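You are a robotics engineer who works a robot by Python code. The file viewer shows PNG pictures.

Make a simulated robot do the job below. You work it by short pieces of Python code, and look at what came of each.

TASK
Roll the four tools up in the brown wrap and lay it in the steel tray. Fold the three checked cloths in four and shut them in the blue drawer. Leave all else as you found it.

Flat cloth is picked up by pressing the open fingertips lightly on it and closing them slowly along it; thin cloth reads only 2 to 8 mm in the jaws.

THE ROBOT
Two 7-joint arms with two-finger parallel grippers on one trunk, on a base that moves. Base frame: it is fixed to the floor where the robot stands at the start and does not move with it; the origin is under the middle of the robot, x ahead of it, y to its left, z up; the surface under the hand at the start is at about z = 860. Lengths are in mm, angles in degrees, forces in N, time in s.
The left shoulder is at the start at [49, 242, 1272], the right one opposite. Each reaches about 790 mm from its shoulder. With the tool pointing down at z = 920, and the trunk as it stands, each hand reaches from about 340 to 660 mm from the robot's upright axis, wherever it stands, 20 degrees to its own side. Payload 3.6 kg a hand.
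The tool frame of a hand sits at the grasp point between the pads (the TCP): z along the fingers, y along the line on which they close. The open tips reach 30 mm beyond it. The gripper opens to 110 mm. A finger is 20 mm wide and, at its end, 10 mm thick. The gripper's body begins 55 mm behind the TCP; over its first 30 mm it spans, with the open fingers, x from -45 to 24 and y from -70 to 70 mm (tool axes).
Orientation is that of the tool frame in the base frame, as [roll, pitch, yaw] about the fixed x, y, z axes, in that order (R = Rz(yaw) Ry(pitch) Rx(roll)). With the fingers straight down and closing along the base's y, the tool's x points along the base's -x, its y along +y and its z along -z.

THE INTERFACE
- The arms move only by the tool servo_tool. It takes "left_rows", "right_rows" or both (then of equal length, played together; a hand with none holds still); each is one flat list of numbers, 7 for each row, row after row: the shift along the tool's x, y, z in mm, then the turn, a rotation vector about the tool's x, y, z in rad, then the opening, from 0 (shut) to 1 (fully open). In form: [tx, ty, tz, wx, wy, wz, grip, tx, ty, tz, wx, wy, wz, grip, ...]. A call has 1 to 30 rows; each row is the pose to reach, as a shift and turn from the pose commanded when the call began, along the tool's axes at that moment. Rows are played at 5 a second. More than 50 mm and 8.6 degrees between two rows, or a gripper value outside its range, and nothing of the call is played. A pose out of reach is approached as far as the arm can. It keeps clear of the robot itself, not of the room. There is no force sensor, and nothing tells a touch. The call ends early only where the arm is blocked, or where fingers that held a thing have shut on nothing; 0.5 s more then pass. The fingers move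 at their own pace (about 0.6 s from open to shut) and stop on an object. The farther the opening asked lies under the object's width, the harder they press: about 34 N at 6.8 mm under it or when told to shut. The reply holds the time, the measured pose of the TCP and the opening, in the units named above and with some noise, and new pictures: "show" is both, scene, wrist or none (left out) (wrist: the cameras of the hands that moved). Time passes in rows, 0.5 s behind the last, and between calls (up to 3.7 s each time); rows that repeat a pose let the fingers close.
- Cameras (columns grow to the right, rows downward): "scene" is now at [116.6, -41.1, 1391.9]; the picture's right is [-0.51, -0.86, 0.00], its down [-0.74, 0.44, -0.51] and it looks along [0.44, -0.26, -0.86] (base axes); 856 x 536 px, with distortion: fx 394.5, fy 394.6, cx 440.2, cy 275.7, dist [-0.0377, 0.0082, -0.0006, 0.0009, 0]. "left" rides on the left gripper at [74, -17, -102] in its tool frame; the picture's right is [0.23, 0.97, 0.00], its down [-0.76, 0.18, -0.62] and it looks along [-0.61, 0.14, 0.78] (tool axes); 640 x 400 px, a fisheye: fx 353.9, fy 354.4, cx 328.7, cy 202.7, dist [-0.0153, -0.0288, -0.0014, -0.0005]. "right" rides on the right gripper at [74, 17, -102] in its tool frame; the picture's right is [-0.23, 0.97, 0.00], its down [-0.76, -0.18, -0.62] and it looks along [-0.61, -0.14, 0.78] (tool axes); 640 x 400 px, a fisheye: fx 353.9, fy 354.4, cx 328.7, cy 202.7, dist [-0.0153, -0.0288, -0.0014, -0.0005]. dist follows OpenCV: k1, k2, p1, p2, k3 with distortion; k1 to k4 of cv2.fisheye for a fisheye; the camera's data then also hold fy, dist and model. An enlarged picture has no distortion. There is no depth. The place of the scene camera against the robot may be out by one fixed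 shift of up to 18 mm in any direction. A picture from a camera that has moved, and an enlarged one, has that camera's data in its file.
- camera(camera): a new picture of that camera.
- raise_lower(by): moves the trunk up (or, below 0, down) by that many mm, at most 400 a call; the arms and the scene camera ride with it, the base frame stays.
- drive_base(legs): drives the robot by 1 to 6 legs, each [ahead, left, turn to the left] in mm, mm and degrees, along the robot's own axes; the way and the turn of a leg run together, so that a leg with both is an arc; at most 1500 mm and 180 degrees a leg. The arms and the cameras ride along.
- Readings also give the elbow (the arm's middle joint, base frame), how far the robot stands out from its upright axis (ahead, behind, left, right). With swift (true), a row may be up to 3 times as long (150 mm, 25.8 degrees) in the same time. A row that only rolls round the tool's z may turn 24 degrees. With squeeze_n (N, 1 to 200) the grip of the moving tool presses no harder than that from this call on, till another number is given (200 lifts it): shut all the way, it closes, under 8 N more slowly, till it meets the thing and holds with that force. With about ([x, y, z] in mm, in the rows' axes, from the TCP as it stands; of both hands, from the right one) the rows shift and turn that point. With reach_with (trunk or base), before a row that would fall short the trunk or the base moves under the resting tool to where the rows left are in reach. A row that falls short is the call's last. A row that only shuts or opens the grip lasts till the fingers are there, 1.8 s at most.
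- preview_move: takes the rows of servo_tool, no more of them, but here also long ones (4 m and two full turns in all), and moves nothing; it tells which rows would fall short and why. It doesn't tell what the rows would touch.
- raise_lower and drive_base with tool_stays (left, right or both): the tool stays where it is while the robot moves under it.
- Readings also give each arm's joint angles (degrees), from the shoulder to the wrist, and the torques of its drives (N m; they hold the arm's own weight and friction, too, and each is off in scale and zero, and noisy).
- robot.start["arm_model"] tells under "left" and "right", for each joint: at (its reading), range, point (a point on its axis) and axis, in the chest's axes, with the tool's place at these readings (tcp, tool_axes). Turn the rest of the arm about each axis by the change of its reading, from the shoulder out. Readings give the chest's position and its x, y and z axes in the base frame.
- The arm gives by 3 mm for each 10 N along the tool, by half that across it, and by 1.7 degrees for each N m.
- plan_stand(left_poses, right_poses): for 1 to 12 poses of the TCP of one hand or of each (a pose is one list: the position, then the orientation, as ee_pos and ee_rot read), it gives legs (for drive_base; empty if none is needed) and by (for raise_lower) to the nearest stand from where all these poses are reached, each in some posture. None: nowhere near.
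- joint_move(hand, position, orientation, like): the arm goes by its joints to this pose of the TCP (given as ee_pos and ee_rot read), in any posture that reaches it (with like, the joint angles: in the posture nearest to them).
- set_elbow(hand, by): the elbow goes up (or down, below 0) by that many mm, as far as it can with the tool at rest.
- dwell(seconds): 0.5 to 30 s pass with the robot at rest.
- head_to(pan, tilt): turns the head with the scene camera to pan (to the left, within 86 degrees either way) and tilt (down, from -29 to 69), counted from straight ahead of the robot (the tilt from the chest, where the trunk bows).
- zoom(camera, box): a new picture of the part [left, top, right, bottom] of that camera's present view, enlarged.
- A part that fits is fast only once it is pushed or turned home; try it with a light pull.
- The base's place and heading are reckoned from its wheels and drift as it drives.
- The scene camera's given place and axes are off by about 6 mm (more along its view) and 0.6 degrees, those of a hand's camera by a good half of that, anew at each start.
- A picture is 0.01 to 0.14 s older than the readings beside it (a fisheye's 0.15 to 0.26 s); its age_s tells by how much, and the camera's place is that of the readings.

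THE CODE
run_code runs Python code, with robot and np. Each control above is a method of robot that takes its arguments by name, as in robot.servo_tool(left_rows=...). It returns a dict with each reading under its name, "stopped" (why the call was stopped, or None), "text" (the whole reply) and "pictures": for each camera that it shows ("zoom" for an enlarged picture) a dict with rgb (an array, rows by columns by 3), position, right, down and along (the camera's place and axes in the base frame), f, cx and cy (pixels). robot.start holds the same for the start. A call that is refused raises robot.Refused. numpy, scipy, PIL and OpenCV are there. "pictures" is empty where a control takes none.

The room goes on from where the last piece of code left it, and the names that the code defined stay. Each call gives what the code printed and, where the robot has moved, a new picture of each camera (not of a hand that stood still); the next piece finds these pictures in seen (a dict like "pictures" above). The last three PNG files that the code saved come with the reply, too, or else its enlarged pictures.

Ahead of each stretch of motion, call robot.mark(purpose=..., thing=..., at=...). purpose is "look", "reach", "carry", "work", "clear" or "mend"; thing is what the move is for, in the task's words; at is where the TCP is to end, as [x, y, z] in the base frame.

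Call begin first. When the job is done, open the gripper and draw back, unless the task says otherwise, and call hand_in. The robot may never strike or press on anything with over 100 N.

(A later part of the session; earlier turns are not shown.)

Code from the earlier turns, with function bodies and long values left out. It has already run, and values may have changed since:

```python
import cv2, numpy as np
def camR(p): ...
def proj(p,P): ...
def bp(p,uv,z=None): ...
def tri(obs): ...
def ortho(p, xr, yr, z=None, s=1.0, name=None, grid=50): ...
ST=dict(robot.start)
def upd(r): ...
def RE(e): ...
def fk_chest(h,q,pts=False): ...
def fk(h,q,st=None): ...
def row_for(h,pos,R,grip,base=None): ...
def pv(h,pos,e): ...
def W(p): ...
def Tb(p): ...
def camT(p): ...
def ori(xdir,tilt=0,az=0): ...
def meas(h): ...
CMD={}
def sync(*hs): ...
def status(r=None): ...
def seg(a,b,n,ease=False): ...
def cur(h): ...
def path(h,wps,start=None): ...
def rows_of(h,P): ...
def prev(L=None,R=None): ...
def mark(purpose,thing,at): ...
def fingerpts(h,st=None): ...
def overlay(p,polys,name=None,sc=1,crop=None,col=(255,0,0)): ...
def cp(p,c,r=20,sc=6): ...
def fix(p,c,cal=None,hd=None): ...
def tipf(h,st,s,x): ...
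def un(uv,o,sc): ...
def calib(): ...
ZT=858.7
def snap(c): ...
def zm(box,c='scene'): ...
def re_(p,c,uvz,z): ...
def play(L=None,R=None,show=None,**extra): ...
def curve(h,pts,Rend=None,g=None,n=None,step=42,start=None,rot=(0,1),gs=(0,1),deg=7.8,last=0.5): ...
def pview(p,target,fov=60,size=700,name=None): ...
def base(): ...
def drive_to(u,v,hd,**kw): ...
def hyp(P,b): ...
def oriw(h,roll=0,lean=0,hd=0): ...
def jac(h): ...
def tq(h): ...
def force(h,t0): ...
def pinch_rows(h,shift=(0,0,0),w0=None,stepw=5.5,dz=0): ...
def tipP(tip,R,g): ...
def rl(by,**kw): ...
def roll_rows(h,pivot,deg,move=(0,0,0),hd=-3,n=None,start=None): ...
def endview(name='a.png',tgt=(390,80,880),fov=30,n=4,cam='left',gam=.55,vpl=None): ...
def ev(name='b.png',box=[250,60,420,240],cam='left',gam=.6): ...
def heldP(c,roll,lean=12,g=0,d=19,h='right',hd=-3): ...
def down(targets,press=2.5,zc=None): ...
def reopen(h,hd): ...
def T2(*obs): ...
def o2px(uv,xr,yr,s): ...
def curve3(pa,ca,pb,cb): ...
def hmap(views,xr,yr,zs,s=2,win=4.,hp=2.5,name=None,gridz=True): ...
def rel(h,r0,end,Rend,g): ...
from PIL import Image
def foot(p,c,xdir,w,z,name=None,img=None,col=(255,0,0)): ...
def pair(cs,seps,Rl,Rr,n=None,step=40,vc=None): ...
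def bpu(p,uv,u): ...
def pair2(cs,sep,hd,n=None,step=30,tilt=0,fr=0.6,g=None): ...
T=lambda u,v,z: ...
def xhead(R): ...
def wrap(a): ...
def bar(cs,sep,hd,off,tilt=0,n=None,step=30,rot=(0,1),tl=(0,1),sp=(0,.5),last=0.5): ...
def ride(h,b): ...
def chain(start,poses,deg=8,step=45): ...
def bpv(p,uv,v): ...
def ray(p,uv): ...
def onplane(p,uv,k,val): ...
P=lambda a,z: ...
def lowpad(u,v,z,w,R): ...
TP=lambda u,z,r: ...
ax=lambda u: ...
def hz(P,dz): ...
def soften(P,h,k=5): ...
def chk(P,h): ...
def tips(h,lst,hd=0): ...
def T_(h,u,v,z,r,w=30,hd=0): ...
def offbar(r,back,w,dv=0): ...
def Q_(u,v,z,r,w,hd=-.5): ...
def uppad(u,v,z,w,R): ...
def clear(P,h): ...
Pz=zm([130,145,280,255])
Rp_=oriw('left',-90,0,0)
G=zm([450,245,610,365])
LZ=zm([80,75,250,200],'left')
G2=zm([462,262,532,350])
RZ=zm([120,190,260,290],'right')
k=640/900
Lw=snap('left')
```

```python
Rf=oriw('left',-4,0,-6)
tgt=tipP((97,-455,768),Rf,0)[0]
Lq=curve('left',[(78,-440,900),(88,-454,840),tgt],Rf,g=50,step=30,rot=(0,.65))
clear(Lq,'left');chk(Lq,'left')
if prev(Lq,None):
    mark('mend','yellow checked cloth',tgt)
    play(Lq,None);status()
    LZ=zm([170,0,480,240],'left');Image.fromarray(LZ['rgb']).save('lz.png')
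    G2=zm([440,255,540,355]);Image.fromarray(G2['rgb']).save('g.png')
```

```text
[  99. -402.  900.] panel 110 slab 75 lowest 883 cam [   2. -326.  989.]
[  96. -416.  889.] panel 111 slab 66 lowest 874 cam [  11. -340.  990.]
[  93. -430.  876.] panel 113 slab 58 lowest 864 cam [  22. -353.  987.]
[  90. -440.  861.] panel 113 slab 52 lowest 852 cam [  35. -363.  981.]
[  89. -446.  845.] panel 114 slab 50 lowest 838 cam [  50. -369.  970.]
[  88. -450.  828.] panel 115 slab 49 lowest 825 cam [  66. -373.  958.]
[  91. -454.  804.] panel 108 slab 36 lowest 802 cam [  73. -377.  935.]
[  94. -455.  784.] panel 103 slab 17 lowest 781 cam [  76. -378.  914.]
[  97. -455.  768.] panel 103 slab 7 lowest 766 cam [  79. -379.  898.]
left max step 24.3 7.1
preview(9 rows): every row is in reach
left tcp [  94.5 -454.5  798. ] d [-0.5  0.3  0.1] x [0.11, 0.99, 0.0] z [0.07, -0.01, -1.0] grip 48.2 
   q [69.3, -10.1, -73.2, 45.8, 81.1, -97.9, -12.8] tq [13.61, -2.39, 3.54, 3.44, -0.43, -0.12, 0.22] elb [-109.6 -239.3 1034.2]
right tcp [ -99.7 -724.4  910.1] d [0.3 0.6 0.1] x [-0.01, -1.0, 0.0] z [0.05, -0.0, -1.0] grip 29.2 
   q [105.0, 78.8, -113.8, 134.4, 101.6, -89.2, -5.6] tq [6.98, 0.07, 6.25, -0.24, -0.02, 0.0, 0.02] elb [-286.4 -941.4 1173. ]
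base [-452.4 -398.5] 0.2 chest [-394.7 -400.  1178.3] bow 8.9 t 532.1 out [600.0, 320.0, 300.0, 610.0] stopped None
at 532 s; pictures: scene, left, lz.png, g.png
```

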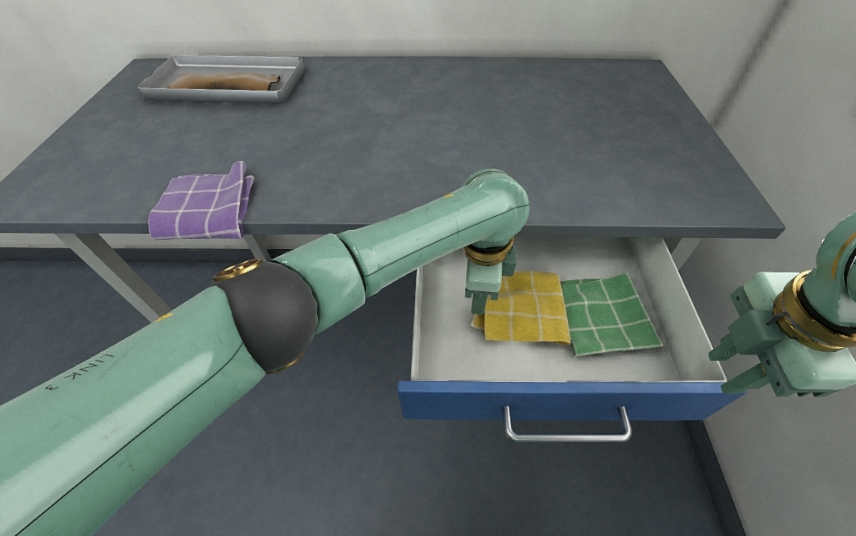

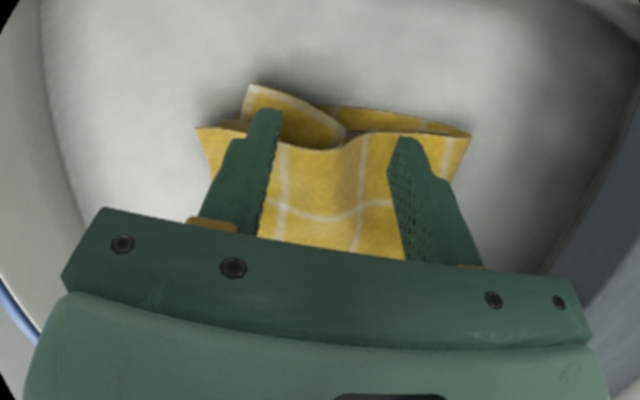

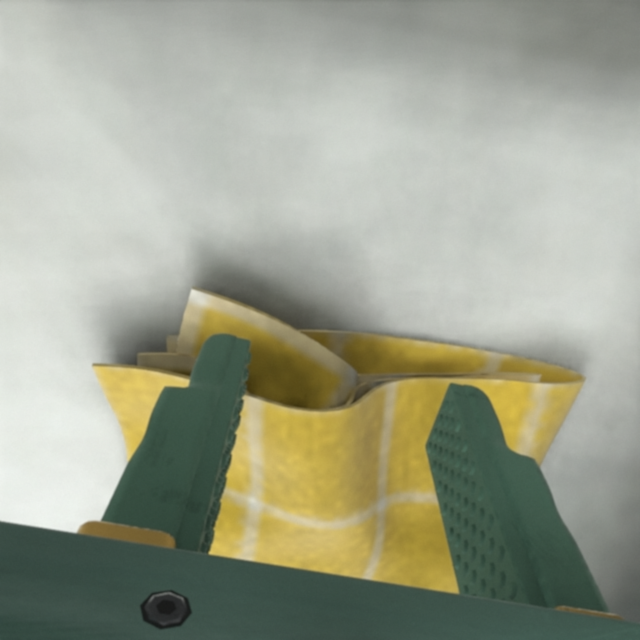

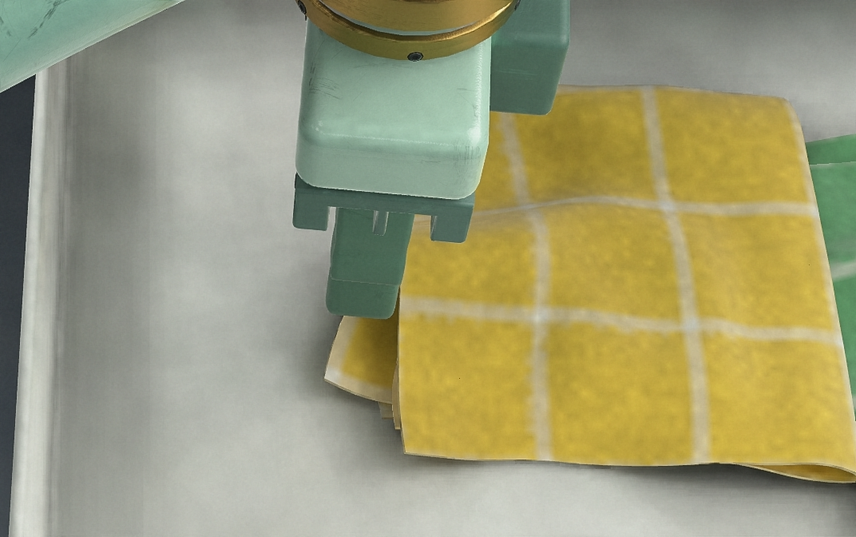

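```python
for nm,a_,b_ in [('L1',(93,365),(404,453)),('L2',(137,354),(393,428)),('L4',(167,337),(381,417)),('L3',(192,290),(324,378)),('L1 s',(252,398),(402,303)),('x1',(250,508),(540,318))]:
    print(nm,T2((LZ,a_),(G2,b_)))
print('L4 s1',bp(LZ,[(494,353),(342,333)],733).round(1))
im=foot(LZ,(96,-457),Rf,54,738,name='f.png')
print(T2((LZ,(205,338)),(G2,(328,315))), meas('left')[0]+meas('left')[1].apply([10,-(24+10)*np.sign(Rf.apply([0,1,0])[0]),30]))
```

```text
L1 ([27.2, -466.1, 738.5], np.float64(1.4))
L2 ([38.8, -464.1, 733.3], np.float64(1.3))
L4 ([46.8, -461.4, 726.1], np.float64(1.4))
L3 ([55.8, -442.9, 735.0], np.float64(1.7))
L1 s ([74.1, -467.7, 749.2], np.float64(2.0))
x1 ([74.0, -513.8, 742.2], np.float64(0.2))
L4 s1 [[ 147.  -453.1  733. ]
 [  98.7 -450.9  733. ]]
([61.8, -443.2, 762.9], np.float64(1.1)) [  63.9 -441.1  765.7]
at 532 s; pictures: f.png
```

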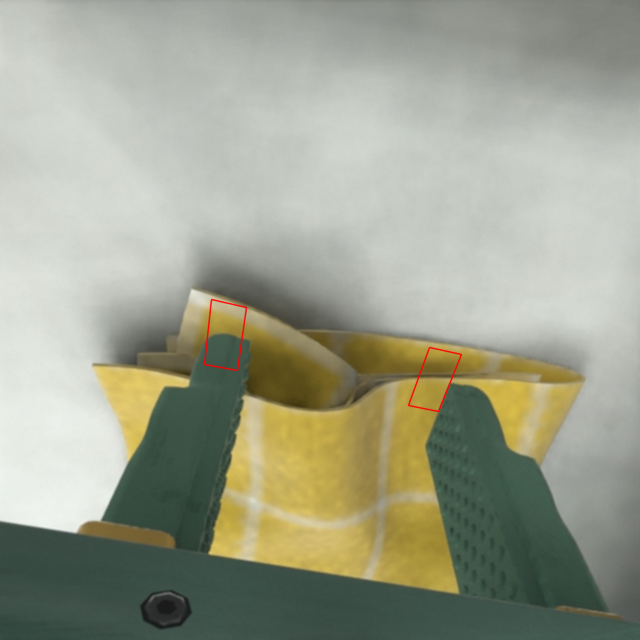

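```python
Lq=[tipP((96,-456,z),Rf,54/110) for z in (752,741,735,732.5)]
mark('mend','yellow checked cloth',Lq[-1][0])
play(Lq,None);print(meas('left')[0],meas('left')[0]-CMD['left'][0],ST['left_grip_width']);status()
LZ=zm([170,20,480,240],'left');Image.fromarray(LZ['rgb']).save('lz.png')
G2=zm([440,255,540,355]);Image.fromarray(G2['rgb']).save('g.png')
```

```text
[  94.1 -455.6  764.6] [0.2 0.2 2.2] 54.2
left tcp [  94.1 -455.6  764.6] d [0.2 0.2 2.2] x [0.11, 0.99, 0.0] z [0.07, -0.01, -1.0] grip 54.2 
   q [67.6, -13.8, -73.9, 36.1, 77.4, -90.3, -19.8] tq [11.63, -2.44, 2.81, 2.06, -0.28, -0.06, 0.21] elb [-118.7 -258.6 1029.1]
right tcp [-100.3 -724.3  910.4] d [-0.3  0.7  0.4] x [-0.01, -1.0, 0.0] z [0.06, -0.0, -1.0] grip 29.2 
   q [105.0, 78.8, -113.8, 134.4, 101.6, -89.2, -5.6] tq [6.99, -1.38, 5.71, -0.33, -0.07, 0.03, 0.01] elb [-286.4 -941.4 1173. ]
base [-452.4 -398.5] 0.2 chest [-395.5 -399.7 1178.5] bow 8.9 t 533.1 out [600.0, 320.0, 310.0, 610.0] stopped None
at 533 s; pictures: scene, left, lz.png, g.png
```

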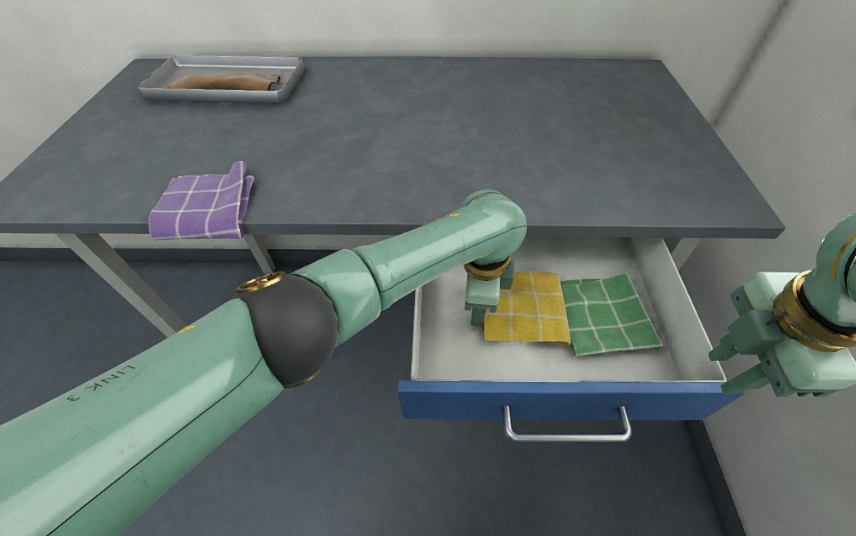

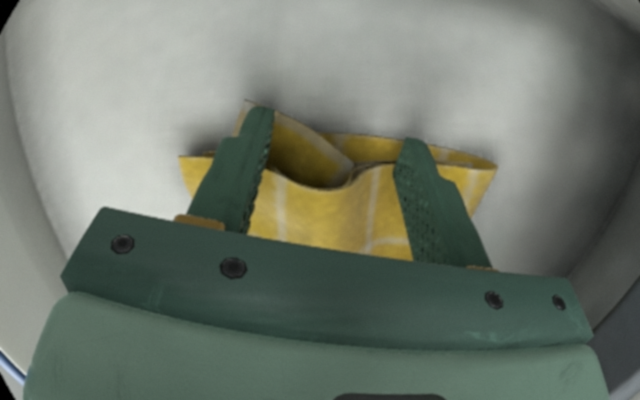

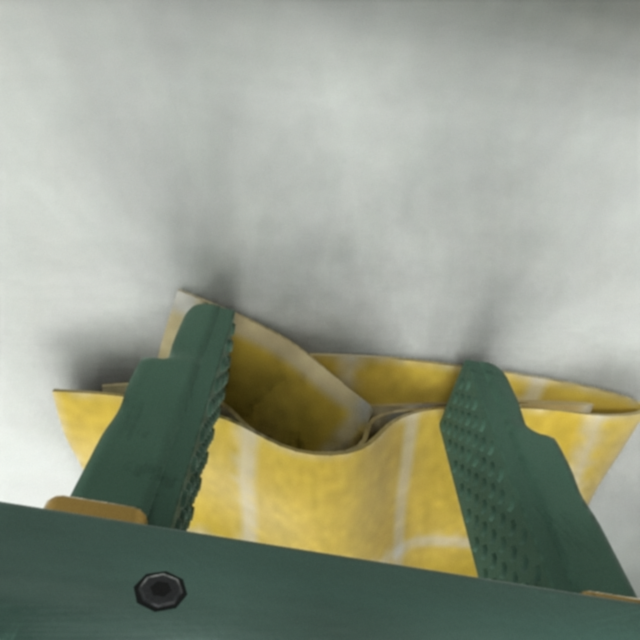

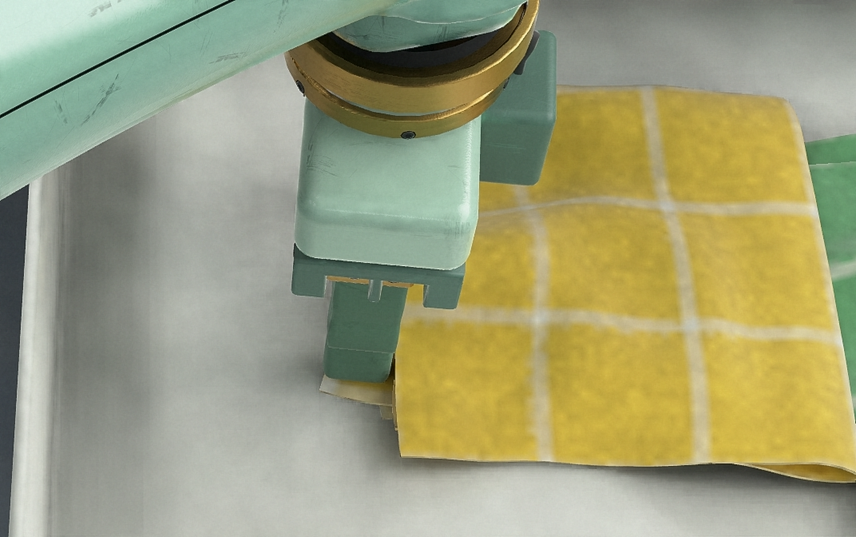

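```python
Lq=[]
for i,w in enumerate((59,64,70,76,81,81)):
    f=(w-54)/27;Lq.append(uppad(122.8,-458.8,734.4,w,oriw('left',-4+1.2*f,0,-6+4*f)))
mark('mend','yellow checked cloth',Lq[-1][0])
play(Lq,None);print(meas('left')[0],meas('left')[0]-CMD['left'][0],ST['left_grip_width'])
LZ=zm([150,20,500,240],'left');Image.fromarray(LZ['rgb']).save('lz.png')
G2=zm([440,255,590,365]);Image.fromarray(G2['rgb']).save('g.png')
```

```text
[  81.4 -456.8  765. ] [0.5 0.6 2.6] 80.5
at 534 s; pictures: scene, left, lz.png, g.png
```

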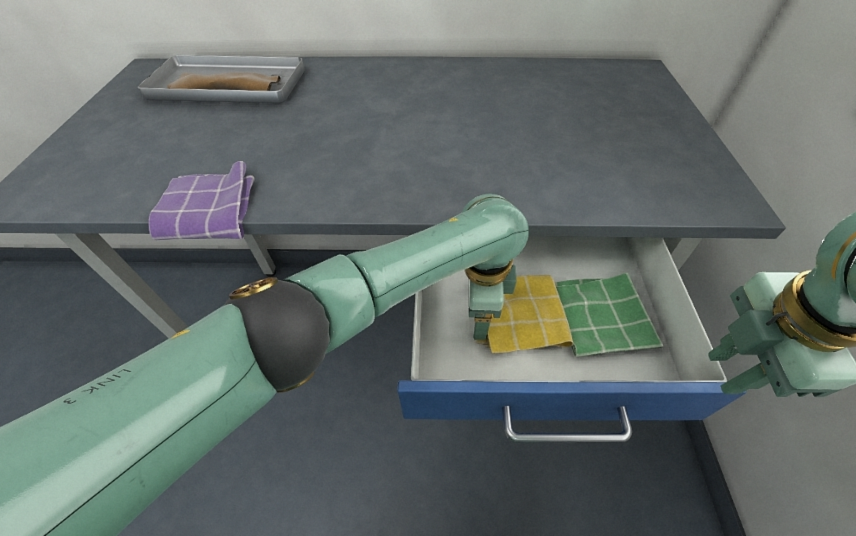

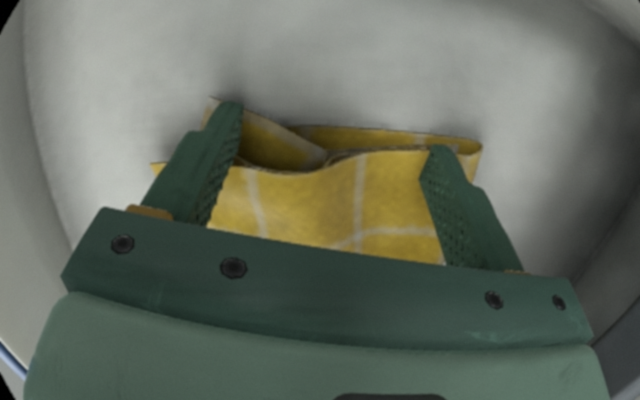

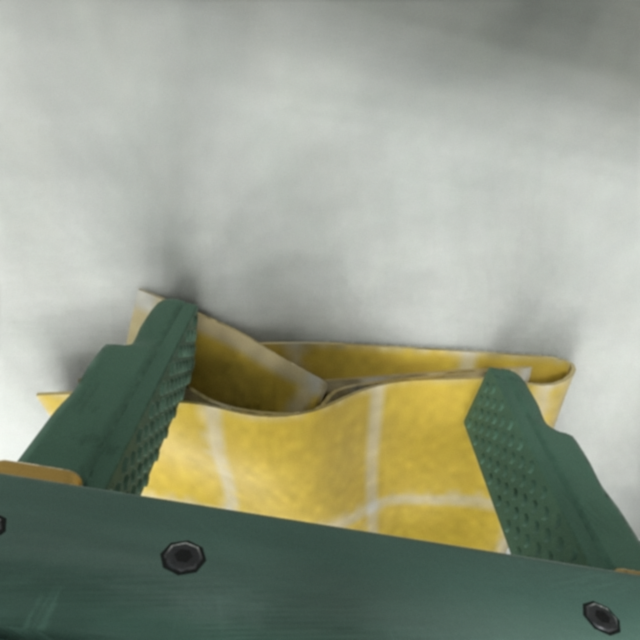

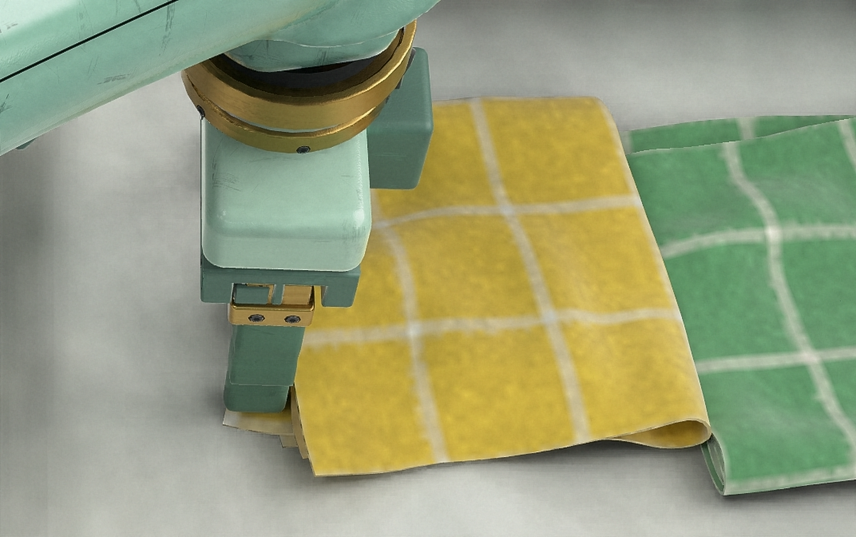

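```python
Lq=[uppad(122.8,-458.8,732.6,81,oriw('left',-1.1,0,-2))]*2
for i,w in enumerate((86,91,96,100,100)):
    f=(w-81)/19;Lq.append(uppad(122.8,-458.8,732.6,w,oriw('left',-1.1+.2*f,0,-2+3*f)))
mark('mend','yellow checked cloth',Lq[-1][0])
play(Lq,None);print(meas('left')[0],meas('left')[0]-CMD['left'][0],ST['left_grip_width'])
LZ=zm([130,20,520,240],'left');Image.fromarray(LZ['rgb']).save('lz.png')
G2=zm([440,255,590,365]);Image.fromarray(G2['rgb']).save('g.png')
```

```text
[  73.5 -459.4  763.8] [1.2 0.3 2. ] 99.5
at 536 s; pictures: scene, left, lz.png, g.png
```

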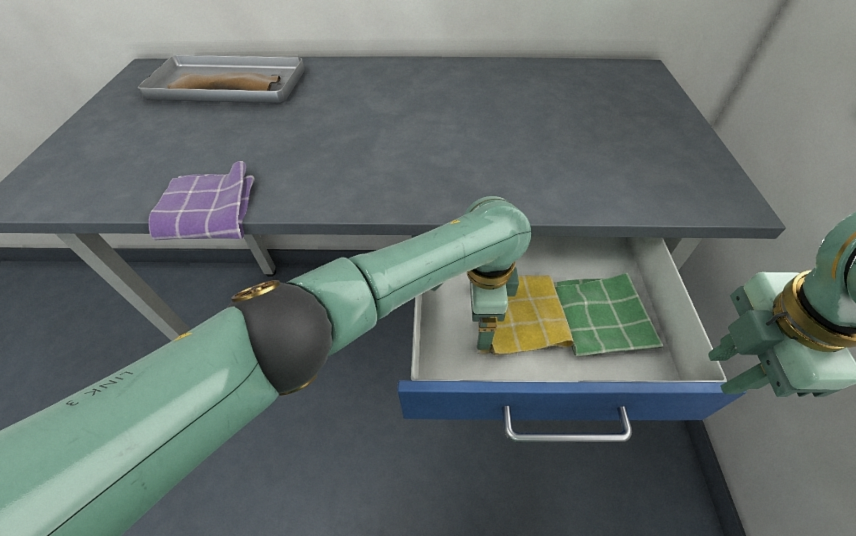

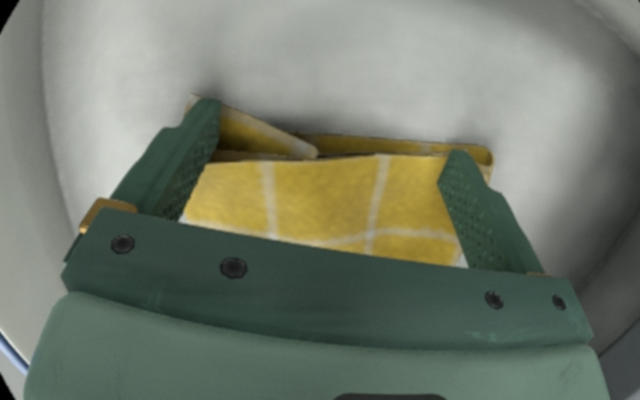

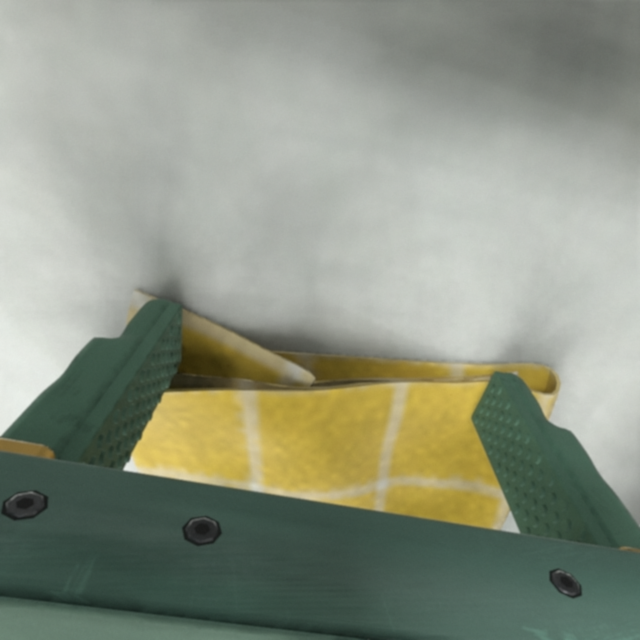

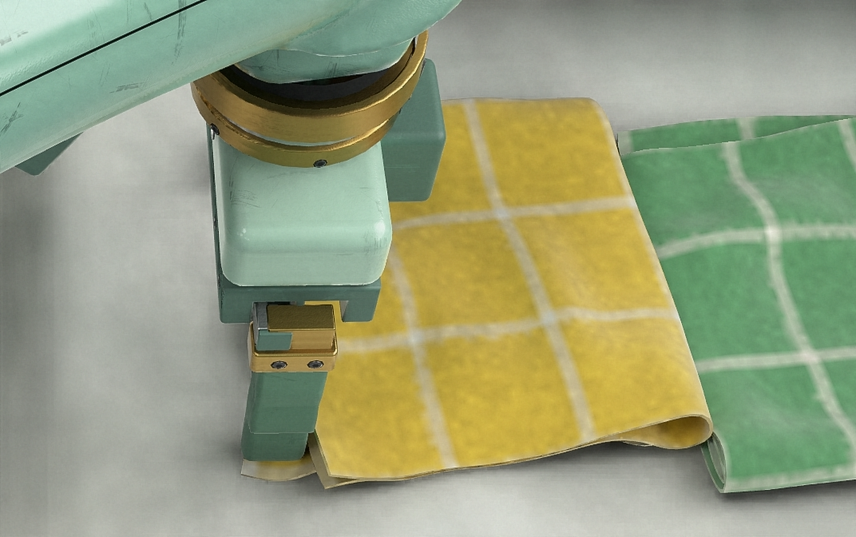

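```python
pre=lowpad(132,12,830,58,Rp_)
p0,R0_,g0=cur('left')
Lq=[(p0+[0,0,14],R0_,g0),(p0+[0,0,45],R0_,g0)]
Lq+=curve('left',[(74,-452,880),(76,-380,935),(85,-120,920),pre[0]],Rp_,g=58,step=44,rot=(.06,.95),gs=(0,.5),start=Lq[-1])
chk(Lq,'left');clear(Lq[:10],'left')
if prev(Lq,None):
    mark('reach','purple checked cloth',pre[0])
    play(Lq,None);status()
    G=zm([450,245,690,385]);Image.fromarray(G['rgb']).save('g.png')
    LZ=zm([150,0,500,260],'left');Image.fromarray(LZ['rgb']).save('lz.png')
```

```text
left max step 41.7 7.4
[  73. -460.  746.] panel 81 slab 27 lowest 745 cam [  52. -386.  878.]
[  73. -460.  777.] panel 82 slab 26 lowest 776 cam [  52. -386.  909.]
[  74. -455.  814.] panel 90 slab 29 lowest 813 cam [  52. -382.  946.]
[  79. -440.  853.] panel 106 slab 36 lowest 845 cam [  40. -367.  981.]
[  84. -410.  883.] panel 120 slab 52 lowest 868 cam [  29. -337. 1004.]
[  88. -372.  901.] panel 131 slab 70 lowest 882 cam [  18. -299. 1015.]
[  93. -331.  906.] panel 128 slab 78 lowest 883 cam [   9. -258. 1009.]
[  98. -289.  906.] panel 118 slab 82 lowest 880 cam [   1. -216.  998.]
[ 102. -248.  907.] panel 109 slab 84 lowest 878 cam [  -6. -174.  985.]
[ 106. -206.  907.] panel 100 slab 88 lowest 876 cam [ -11. -133.  971.]
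preview(16 rows): every row is in reach
left tcp [102.2  13.2 858.5] d [ 0.2  1.2 -0.5] x [0.0, 1.0, -0.0] z [1.0, -0.0, 0.0] grip 57.8 
   q [39.9, 64.7, -74.6, 91.6, -56.6, -55.8, 68.9] tq [7.62, 9.38, 5.36, 1.92, -0.57, -0.8, 0.16] elb [-288.3  112.7 1043.1]
right tcp [ -99.6 -724.1  910. ] d [0.4 0.9 0. ] x [-0.01, -1.0, 0.0] z [0.06, -0.0, -1.0] grip 29.2 
   q [105.1, 78.8, -113.7, 134.4, 101.7, -89.3, -5.6] tq [7.18, -0.93, 6.46, -0.23, -0.05, -0.1, 0.06] elb [-286.4 -941.4 1173. ]
base [-452.4 -398.5] 0.2 chest [-394.8 -399.5 1177.8] bow 9.0 t 539.5 out [580.0, 320.0, 580.0, 610.0] stopped None
at 539 s; pictures: scene, left, g.png, lz.png
```

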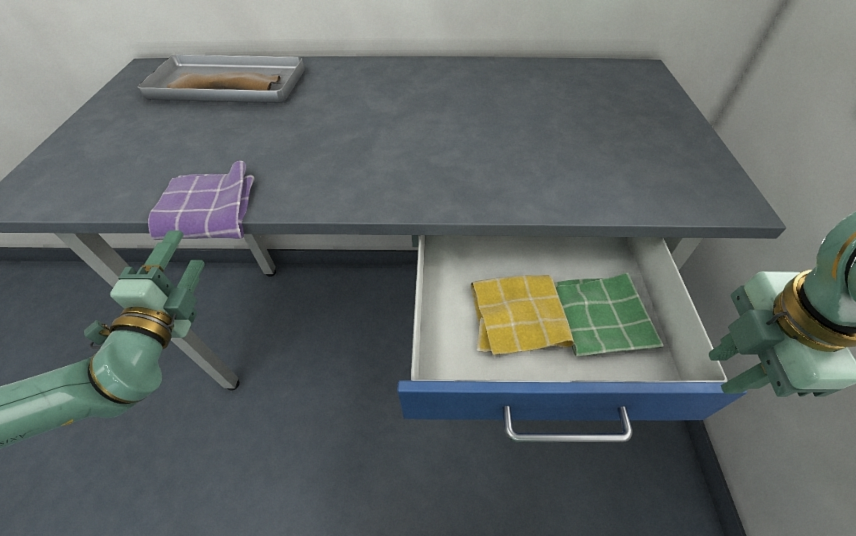

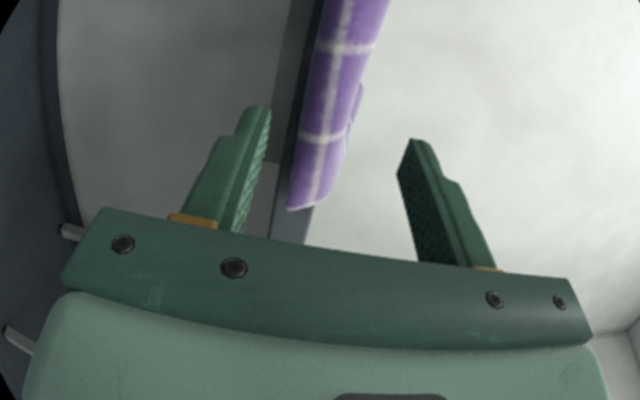

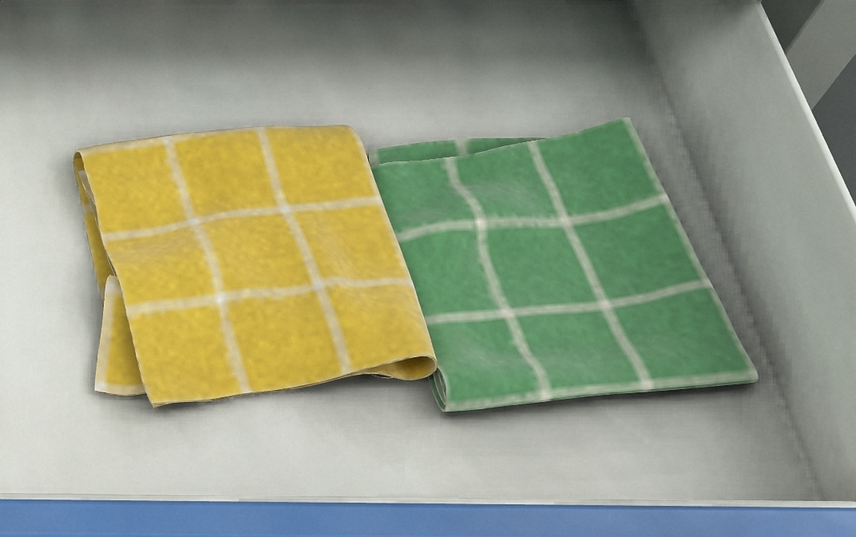

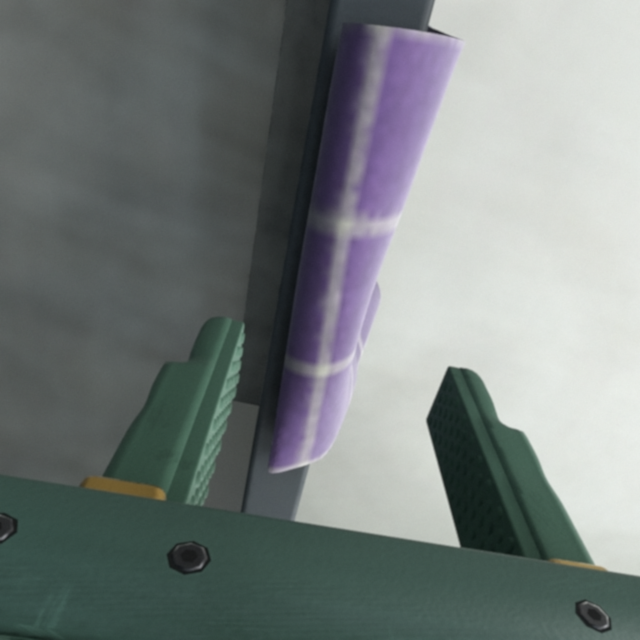

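```python
print(T2((LZ,(343,229)),(Pz,(302,448))),T2((LZ,(322,371)),(Pz,(447,437))),T2((LZ,(380,32)),(Pz,(173,455))))
for uu in (155,162): print(uu,'bottom',onplane(LZ,(308,222),0,uu),onplane(LZ,(285,362),0,uu),'top',onplane(LZ,(401,218),0,uu+15),onplane(LZ,(354,357),0,uu+15))
for uu in (175,180): print(uu,'slab',onplane(LZ,(432,8),0,uu),onplane(LZ,(329,8),0,uu),onplane(LZ,(297,510),0,uu),onplane(LZ,(246,505),0,uu))
```

```text
([162.4, 44.1, 848.0], np.float64(4.6)) ([165.0, -6.4, 852.1], np.float64(5.3)) ([160.5, 89.6, 845.7], np.float64(4.9))
155 bottom [155.   48.6 840.5] [155.    3.4 841.8] top [170.   52.7 868.8] [170.    3.3 866.7]
162 bottom [162.   47.  840.6] [162.   -0.3 841.9] top [177.   51.4 870. ] [177.   -0.1 867.9]
175 slab [175.  101.5 861.7] [175.   95.5 835.8] [175.  -84.  861.6] [175.  -86.3 837.1]
180 slab [180.  101.9 862.4] [180.   95.8 835.7] [180.  -88.9 862.2] [180.  -91.2 837.1]
at 539 s; pictures: none, as the robot has not moved
```

```python
Rq_=lambda r:oriw('left',r,0,0)
Lq=[uppad(u,v,z,w,Rq_(r)) for u,v,z,w,r in [(146,17,890,58,-84),(162,20,889,58,-78),(176,21,887,58,-74),(186,21,880,58,-74),(187,21,868,58,-74),(182,21,867.5,58,-74),(177,21,867.5,56,-74),(175.5,21,868,44,-74),(175.5,21,869,30,-74),(175.5,21,870,17,-74)]]
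pf=tipP((174,21,866),Rq_(-74),0);Lq+=[pf,pf,pf]
for p,R_,g in Lq: print(p.round(0),(p+R_.apply([0,-np.sign(R_.apply([0,1,0])[2])*(g*55),30])).round(1))
chk(Lq,'left')
if prev(Lq,None):
    mark('reach','purple checked cloth',Lq[-1][0])
    play(Lq,None);status()
    LZ=zm([200,0,480,240],'left');Image.fromarray(LZ['rgb']).save('lz.png')
    Pz=zm([130,145,280,255]);Image.fromarray(Pz['rgb']).save('p.png')
```

```text
[113.  17. 864.] [139.9  17.  832.3]
[127.  20. 867.] [149.9  20.  832.3]
[139.  21. 867.] [160.   21.  831.2]
[149.  21. 860.] [170.   21.  824.2]
[150.  21. 848.] [171.   21.  812.2]
[145.  21. 848.] [166.   21.  811.7]
[140.  21. 849.] [161.6  21.  813.7]
[141.  21. 855.] [163.4  21.  825.7]
[143.  21. 863.] [167.2  21.  840.2]
[144.  21. 870.] [170.8  21.  853.7]
[145.  21. 874.] [174.  21. 866.]
[145.  21. 874.] [174.  21. 866.]
[145.  21. 874.] [174.  21. 866.]
left max step 14.1 6.0
preview(13 rows): every row is in reach
left tcp [145.2  21.8 874.3] d [0.  0.8 0. ] x [-0.0, 1.0, -0.0] z [0.96, 0.0, -0.28] grip 2.5 
   q [54.6, 67.0, -79.2, 92.9, -30.1, -34.8, 39.6] tq [8.88, 8.98, 6.55, 1.19, -0.62, -0.55, 0.12] elb [-266.9  118.4 1075.1]
right tcp [ -99.5 -724.1  910. ] d [0.5 0.9 0. ] x [-0.01, -1.0, 0.0] z [0.05, -0.0, -1.0] grip 29.2 
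   q [105.1, 78.8, -113.7, 134.5, 101.8, -89.4, -5.6] tq [7.58, -0.77, 6.37, -0.34, -0.02, -0.1, 0.08] elb [-286.3 -941.5 1172. ]
base [-452.4 -398.5] 0.2 chest [-394.6 -399.4 1177.6] bow 9.0 t 542.4 out [630.0, 320.0, 580.0, 610.0] stopped None
at 542 s; pictures: scene, left, lz.png, p.png
```

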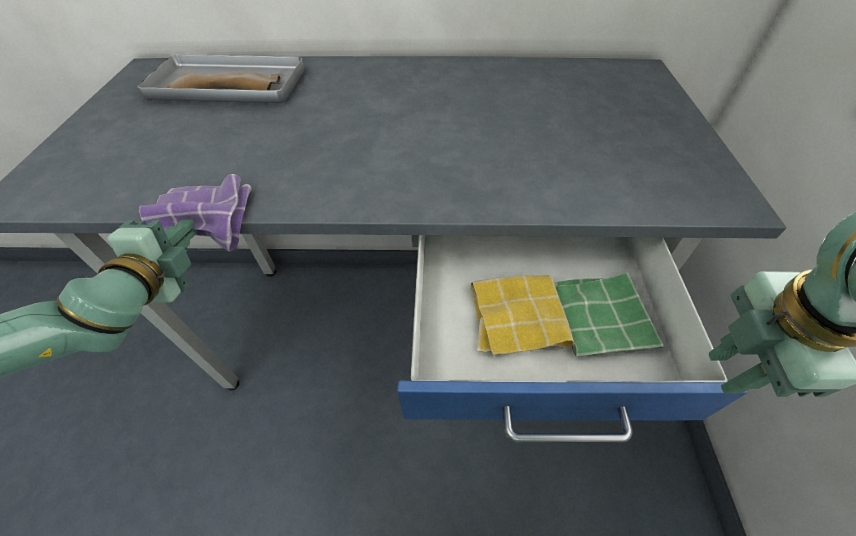

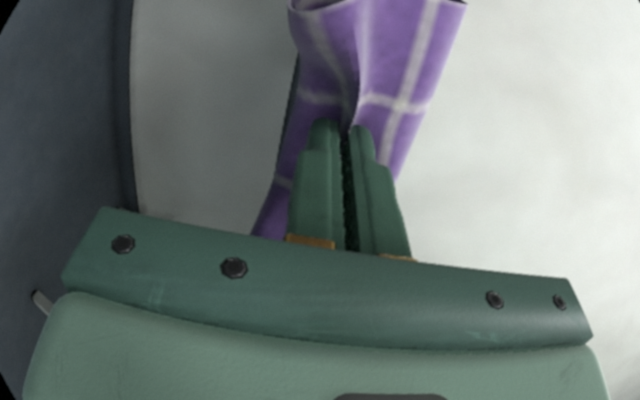

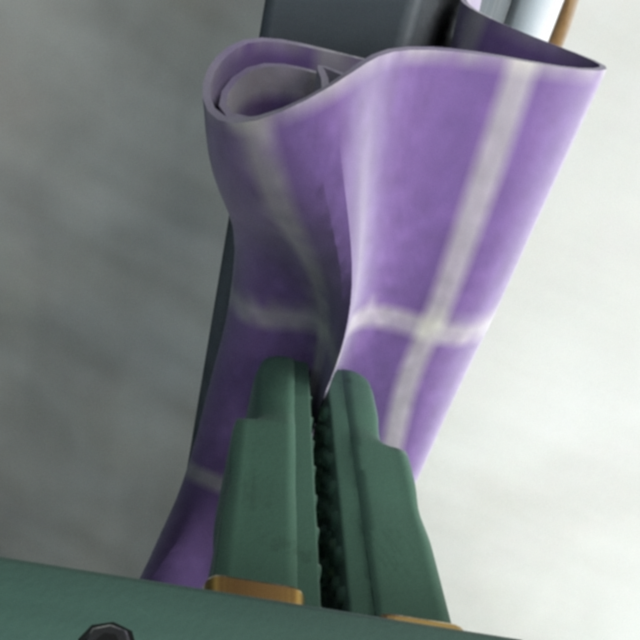

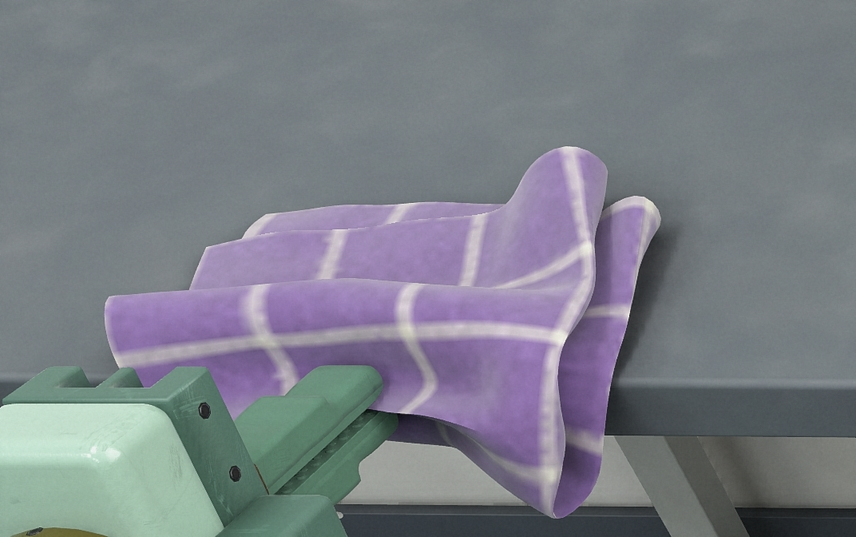

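```python
print('far ends',bp(Pz,[(262,215),(405,204),(648,200)],ZT+6).round(0).tolist(),'top end',bp(Pz,[(207,247),(338,231),(478,216)],ZT+10).round(0).tolist())
print('hump',T2((LZ,(430,330)),(Pz,(260,335))),T2((LZ,(520,62)),(Pz,(120,363))),T2((LZ,(603,68)),(Pz,(106,300))))
pL=cur('left');pL=(pL[0]+[-6,0,6],pL[1],0)
for b in [(-380,0,0),(-350,20,0),(-350,-40,0),(-380,-60,10),(-350,-80,12)]:
    print(b)
    prev(hyp([pL],b),None)
    for t in (20,30):
        Rr_=ori(0,t,0)
        prev(None,hyp([tipP((150,-200,960),ori(-45,t,0),.6),tipP((228,15,920),Rr_,.6),tipP((228,15,868),Rr_,.6),tipP((292,15,868),Rr_,.6)],b))
```

```text
far ends [[260.0, 85.0, 865.0], [266.0, 35.0, 865.0], [268.0, -54.0, 865.0]] top end [[237.0, 93.0, 869.0], [246.0, 49.0, 869.0], [254.0, 2.0, 869.0]]
hump ([179.7, 44.8, 883.1], np.float64(3.2)) ([170.0, 90.7, 880.2], np.float64(4.7)) ([184.5, 93.3, 894.1], np.float64(4.3))
(-380, 0, 0)
preview(1 rows): every row is in reach
preview(4 rows): every row is in reach
preview(4 rows): every row is in reach
(-350, 20, 0)
preview(1 rows): every row is in reach
preview(4 rows): every row is in reach
preview(4 rows): every row is in reach
(-350, -40, 0)
preview(1 rows): every row is in reach
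preview(4 rows): every row is in reach
preview(4 rows): every row is in reach
(-380, -60, 10)
preview(1 rows): every row is in reach
preview(4 rows): every row is in reach
preview(4 rows): every row is in reach
(-350, -80, 12)
preview(1 rows): every row is in reach
preview(4 rows): every row is in reach
preview(4 rows): every row is in reach
at 542 s; pictures: scene
```

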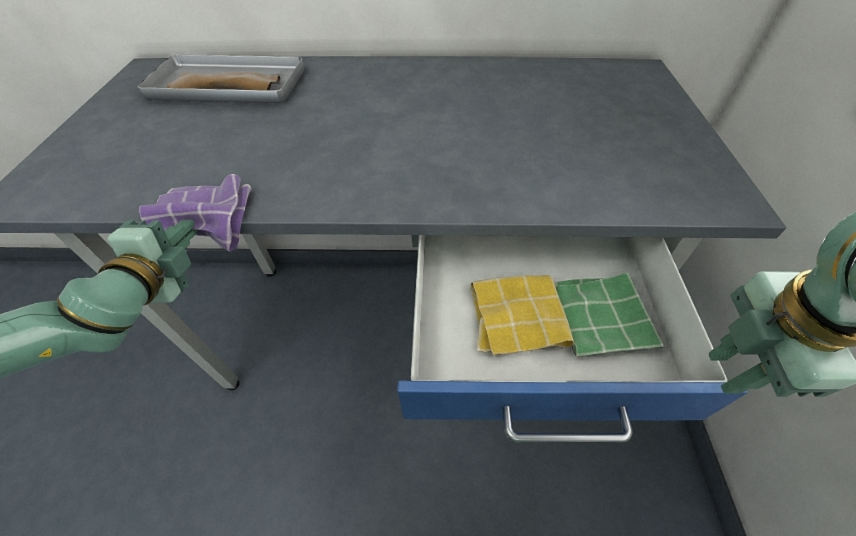

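```python
for b in [(-340,-140,18),(-330,-120,15),(-320,-160,20),(-340,-90,15)]:
    print(b)
    prev(hyp([pL,uppad(187,21,868,58,Rq_(-74))],b),None)
    for t in (10,16):
        Rr_=ori(0,t,0)
        prev(None,hyp([tipP((200,-150,940),ori(-45,t,0),.4),tipP((238,15,920),Rr_,.4),tipP((238,15,868),Rr_,.4),tipP((280,15,868),Rr_,.4)],b))
```

```text
(-340, -140, 18)
preview(2 rows): every row is in reach
preview(4 rows): every row is in reach
preview(4 rows): every row is in reach
(-330, -120, 15)
preview(2 rows): every row is in reach
preview(4 rows): every row is in reach
preview(4 rows): every row is in reach
(-320, -160, 20)
preview(2 rows): every row is in reach
preview(4 rows): every row is in reach
preview(4 rows): every row is in reach
(-340, -90, 15)
preview(2 rows): every row is in reach
preview(4 rows): every row is in reach
preview(4 rows): every row is in reach
at 542 s; pictures: scene
```

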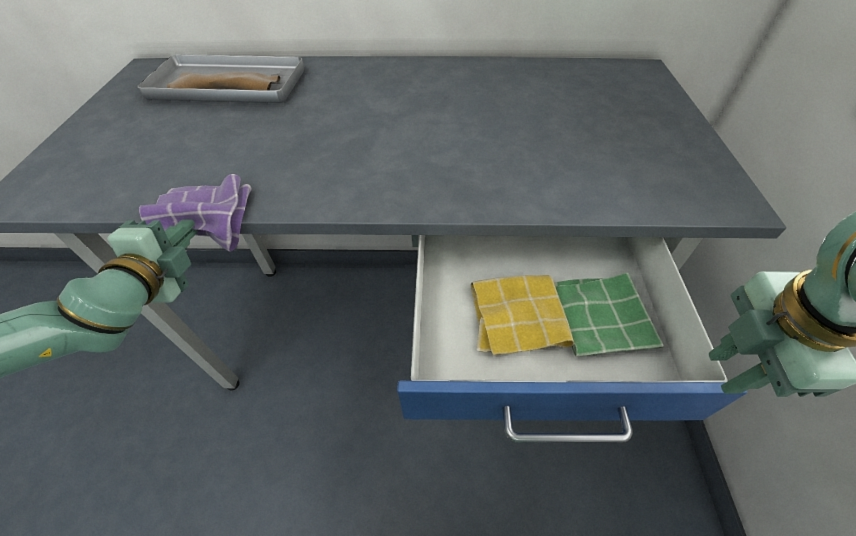

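```python
mark('mend','purple checked cloth',pL[0])
play([pL],None)
b1=(-335,-150,19)
print(ride('right',b1)[0])
drive_to(*b1,tool_stays='left');status()
S=snap('scene');uv=proj(S,np.array([[210,20,ZT]]))[0];print(uv)
Pz=zm([uv[0]-100,uv[1]-70,uv[0]+100,uv[1]+60]);Image.fromarray(Pz['rgb']).save('p.png')
LZ=zm([200,0,480,240],'left');Image.fromarray(LZ['rgb']).save('lz.png')
```

```text
[ 103.9 -345.5  910. ]
left tcp [134.9  17.8 879.7] d [0. 0. 0.] x [-0.0, 1.0, 0.0] z [0.96, 0.0, -0.28] grip 2.5 
   q [51.9, 25.9, -86.2, 110.3, -6.9, -77.0, 16.0] tq [9.35, 0.37, 5.13, 4.6, -1.09, -0.29, 0.13] elb [-191.   267.4  962.1]
right tcp [ 100.5 -348.9  909.7] d [0. 0. 0.] x [0.32, -0.95, 0.0] z [0.05, 0.02, -1.0] grip 29.2 
   q [105.0, 78.8, -113.8, 134.4, 101.7, -89.3, -5.6] tq [7.32, 0.12, 6.36, 0.28, 0.0, -0.01, 0.03] elb [  -6.1 -615.5 1172.9]
base [-339.  -158.5] 19.1 chest [-283.9 -137.6 1177.9] bow 9.0 t 549.2 out [530.0, 320.0, 410.0, 610.0] stopped None
[451.9 247.2]
at 549 s; pictures: scene, right, left, p.png, lz.png
```

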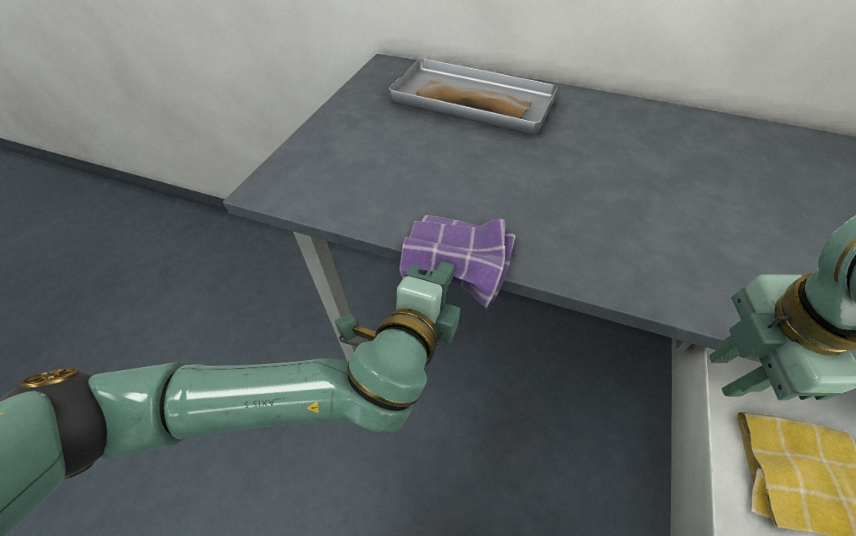

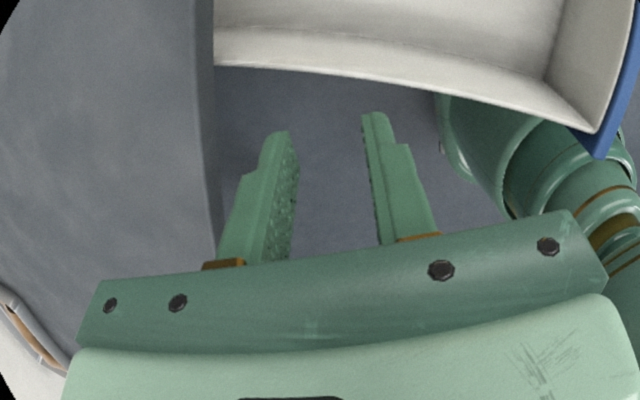

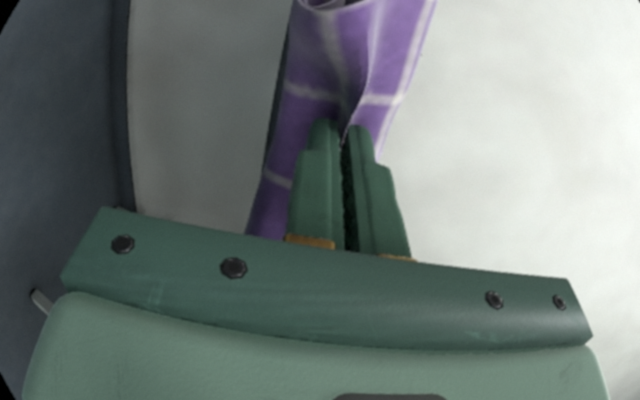

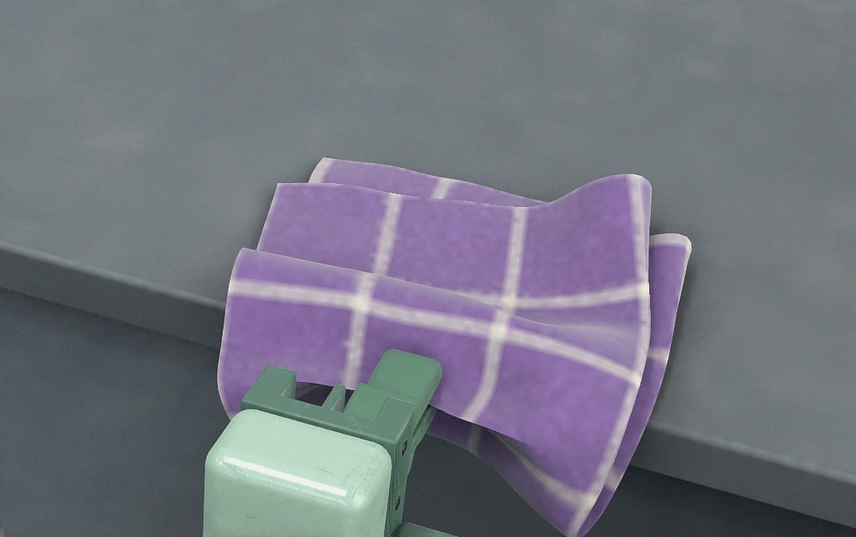

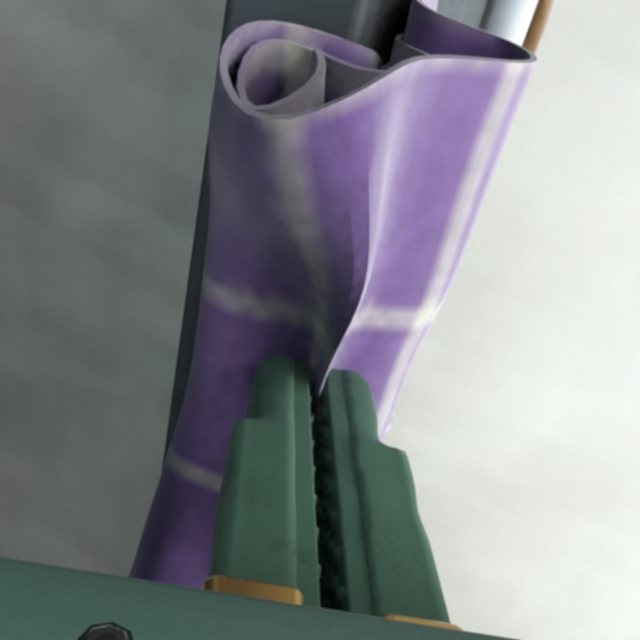

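```python
print('edge',bp(Pz,[(20,248),(210,300),(660,425),(840,475)]).round(1).tolist())
print('second/bottom ends',bp(Pz,[(325,158),(447,180),(688,240)],ZT+6).round(0).tolist())
print('top end',bp(Pz,[(279,183),(397,195),(522,208)],ZT+9).round(0).tolist())
print('top stripe',bp(Pz,[(508,303)],ZT+12).round(0),'hump',bp(Pz,[(380,272),(500,308)],890).round(0).tolist())
print('left finger tip top',bp(Pz,(417,355),883).round(0), meas('left')[0]+meas('left')[1].apply([0,11,30]))
```

```text
edge [[180.0, 176.4, 858.7], [178.7, 97.1, 858.7], [175.1, -75.5, 858.7], [173.7, -139.1, 858.7]]
second/bottom ends [[258.0, 80.0, 865.0], [262.0, 30.0, 865.0], [261.0, -66.0, 865.0]]
top end [[237.0, 91.0, 868.0], [245.0, 45.0, 868.0], [254.0, -2.0, 868.0]]
top stripe [203. -11. 871.] hump [[185.0, 32.0, 890.0], [183.0, -13.0, 890.0]]
left finger tip top [159.  10. 883.] [166.8  17.9 882. ]
at 549 s; pictures: none, as the robot has not moved
```

```python
Rr_=ori(0,10,0)
Rq=curve('right',[(170,-230,960),(222,-20,955),tipP((232,18,893),Rr_,0)[0]],Rr_,g=36,step=42,rot=(0,.8))
Rq+=[tipP((u,18,z),Rr_,36/110) for u,z in [(232,875),(232,866),(232,864),(232,864)]]
chk(Rq,'right')
if prev(None,Rq):
    mark('mend','purple checked cloth',Rq[-1][0])
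    play(None,Rq);print(meas('right')[0],meas('right')[0]-CMD['right'][0])
    Pz=zm([uv[0]-100,uv[1]-70,uv[0]+100,uv[1]+60]);Image.fromarray(Pz['rgb']).save('p.png')
    RZ=zm([130,30,530,260],'right');Image.fromarray(RZ['rgb']).save('rz.png')
```

```text
right max step 37.5 7.6
preview(16 rows): every row is in reach
[226.7  18.2 894.1] [-0.1  0.2  0.6]
at 553 s; pictures: scene, right, p.png, rz.png
```

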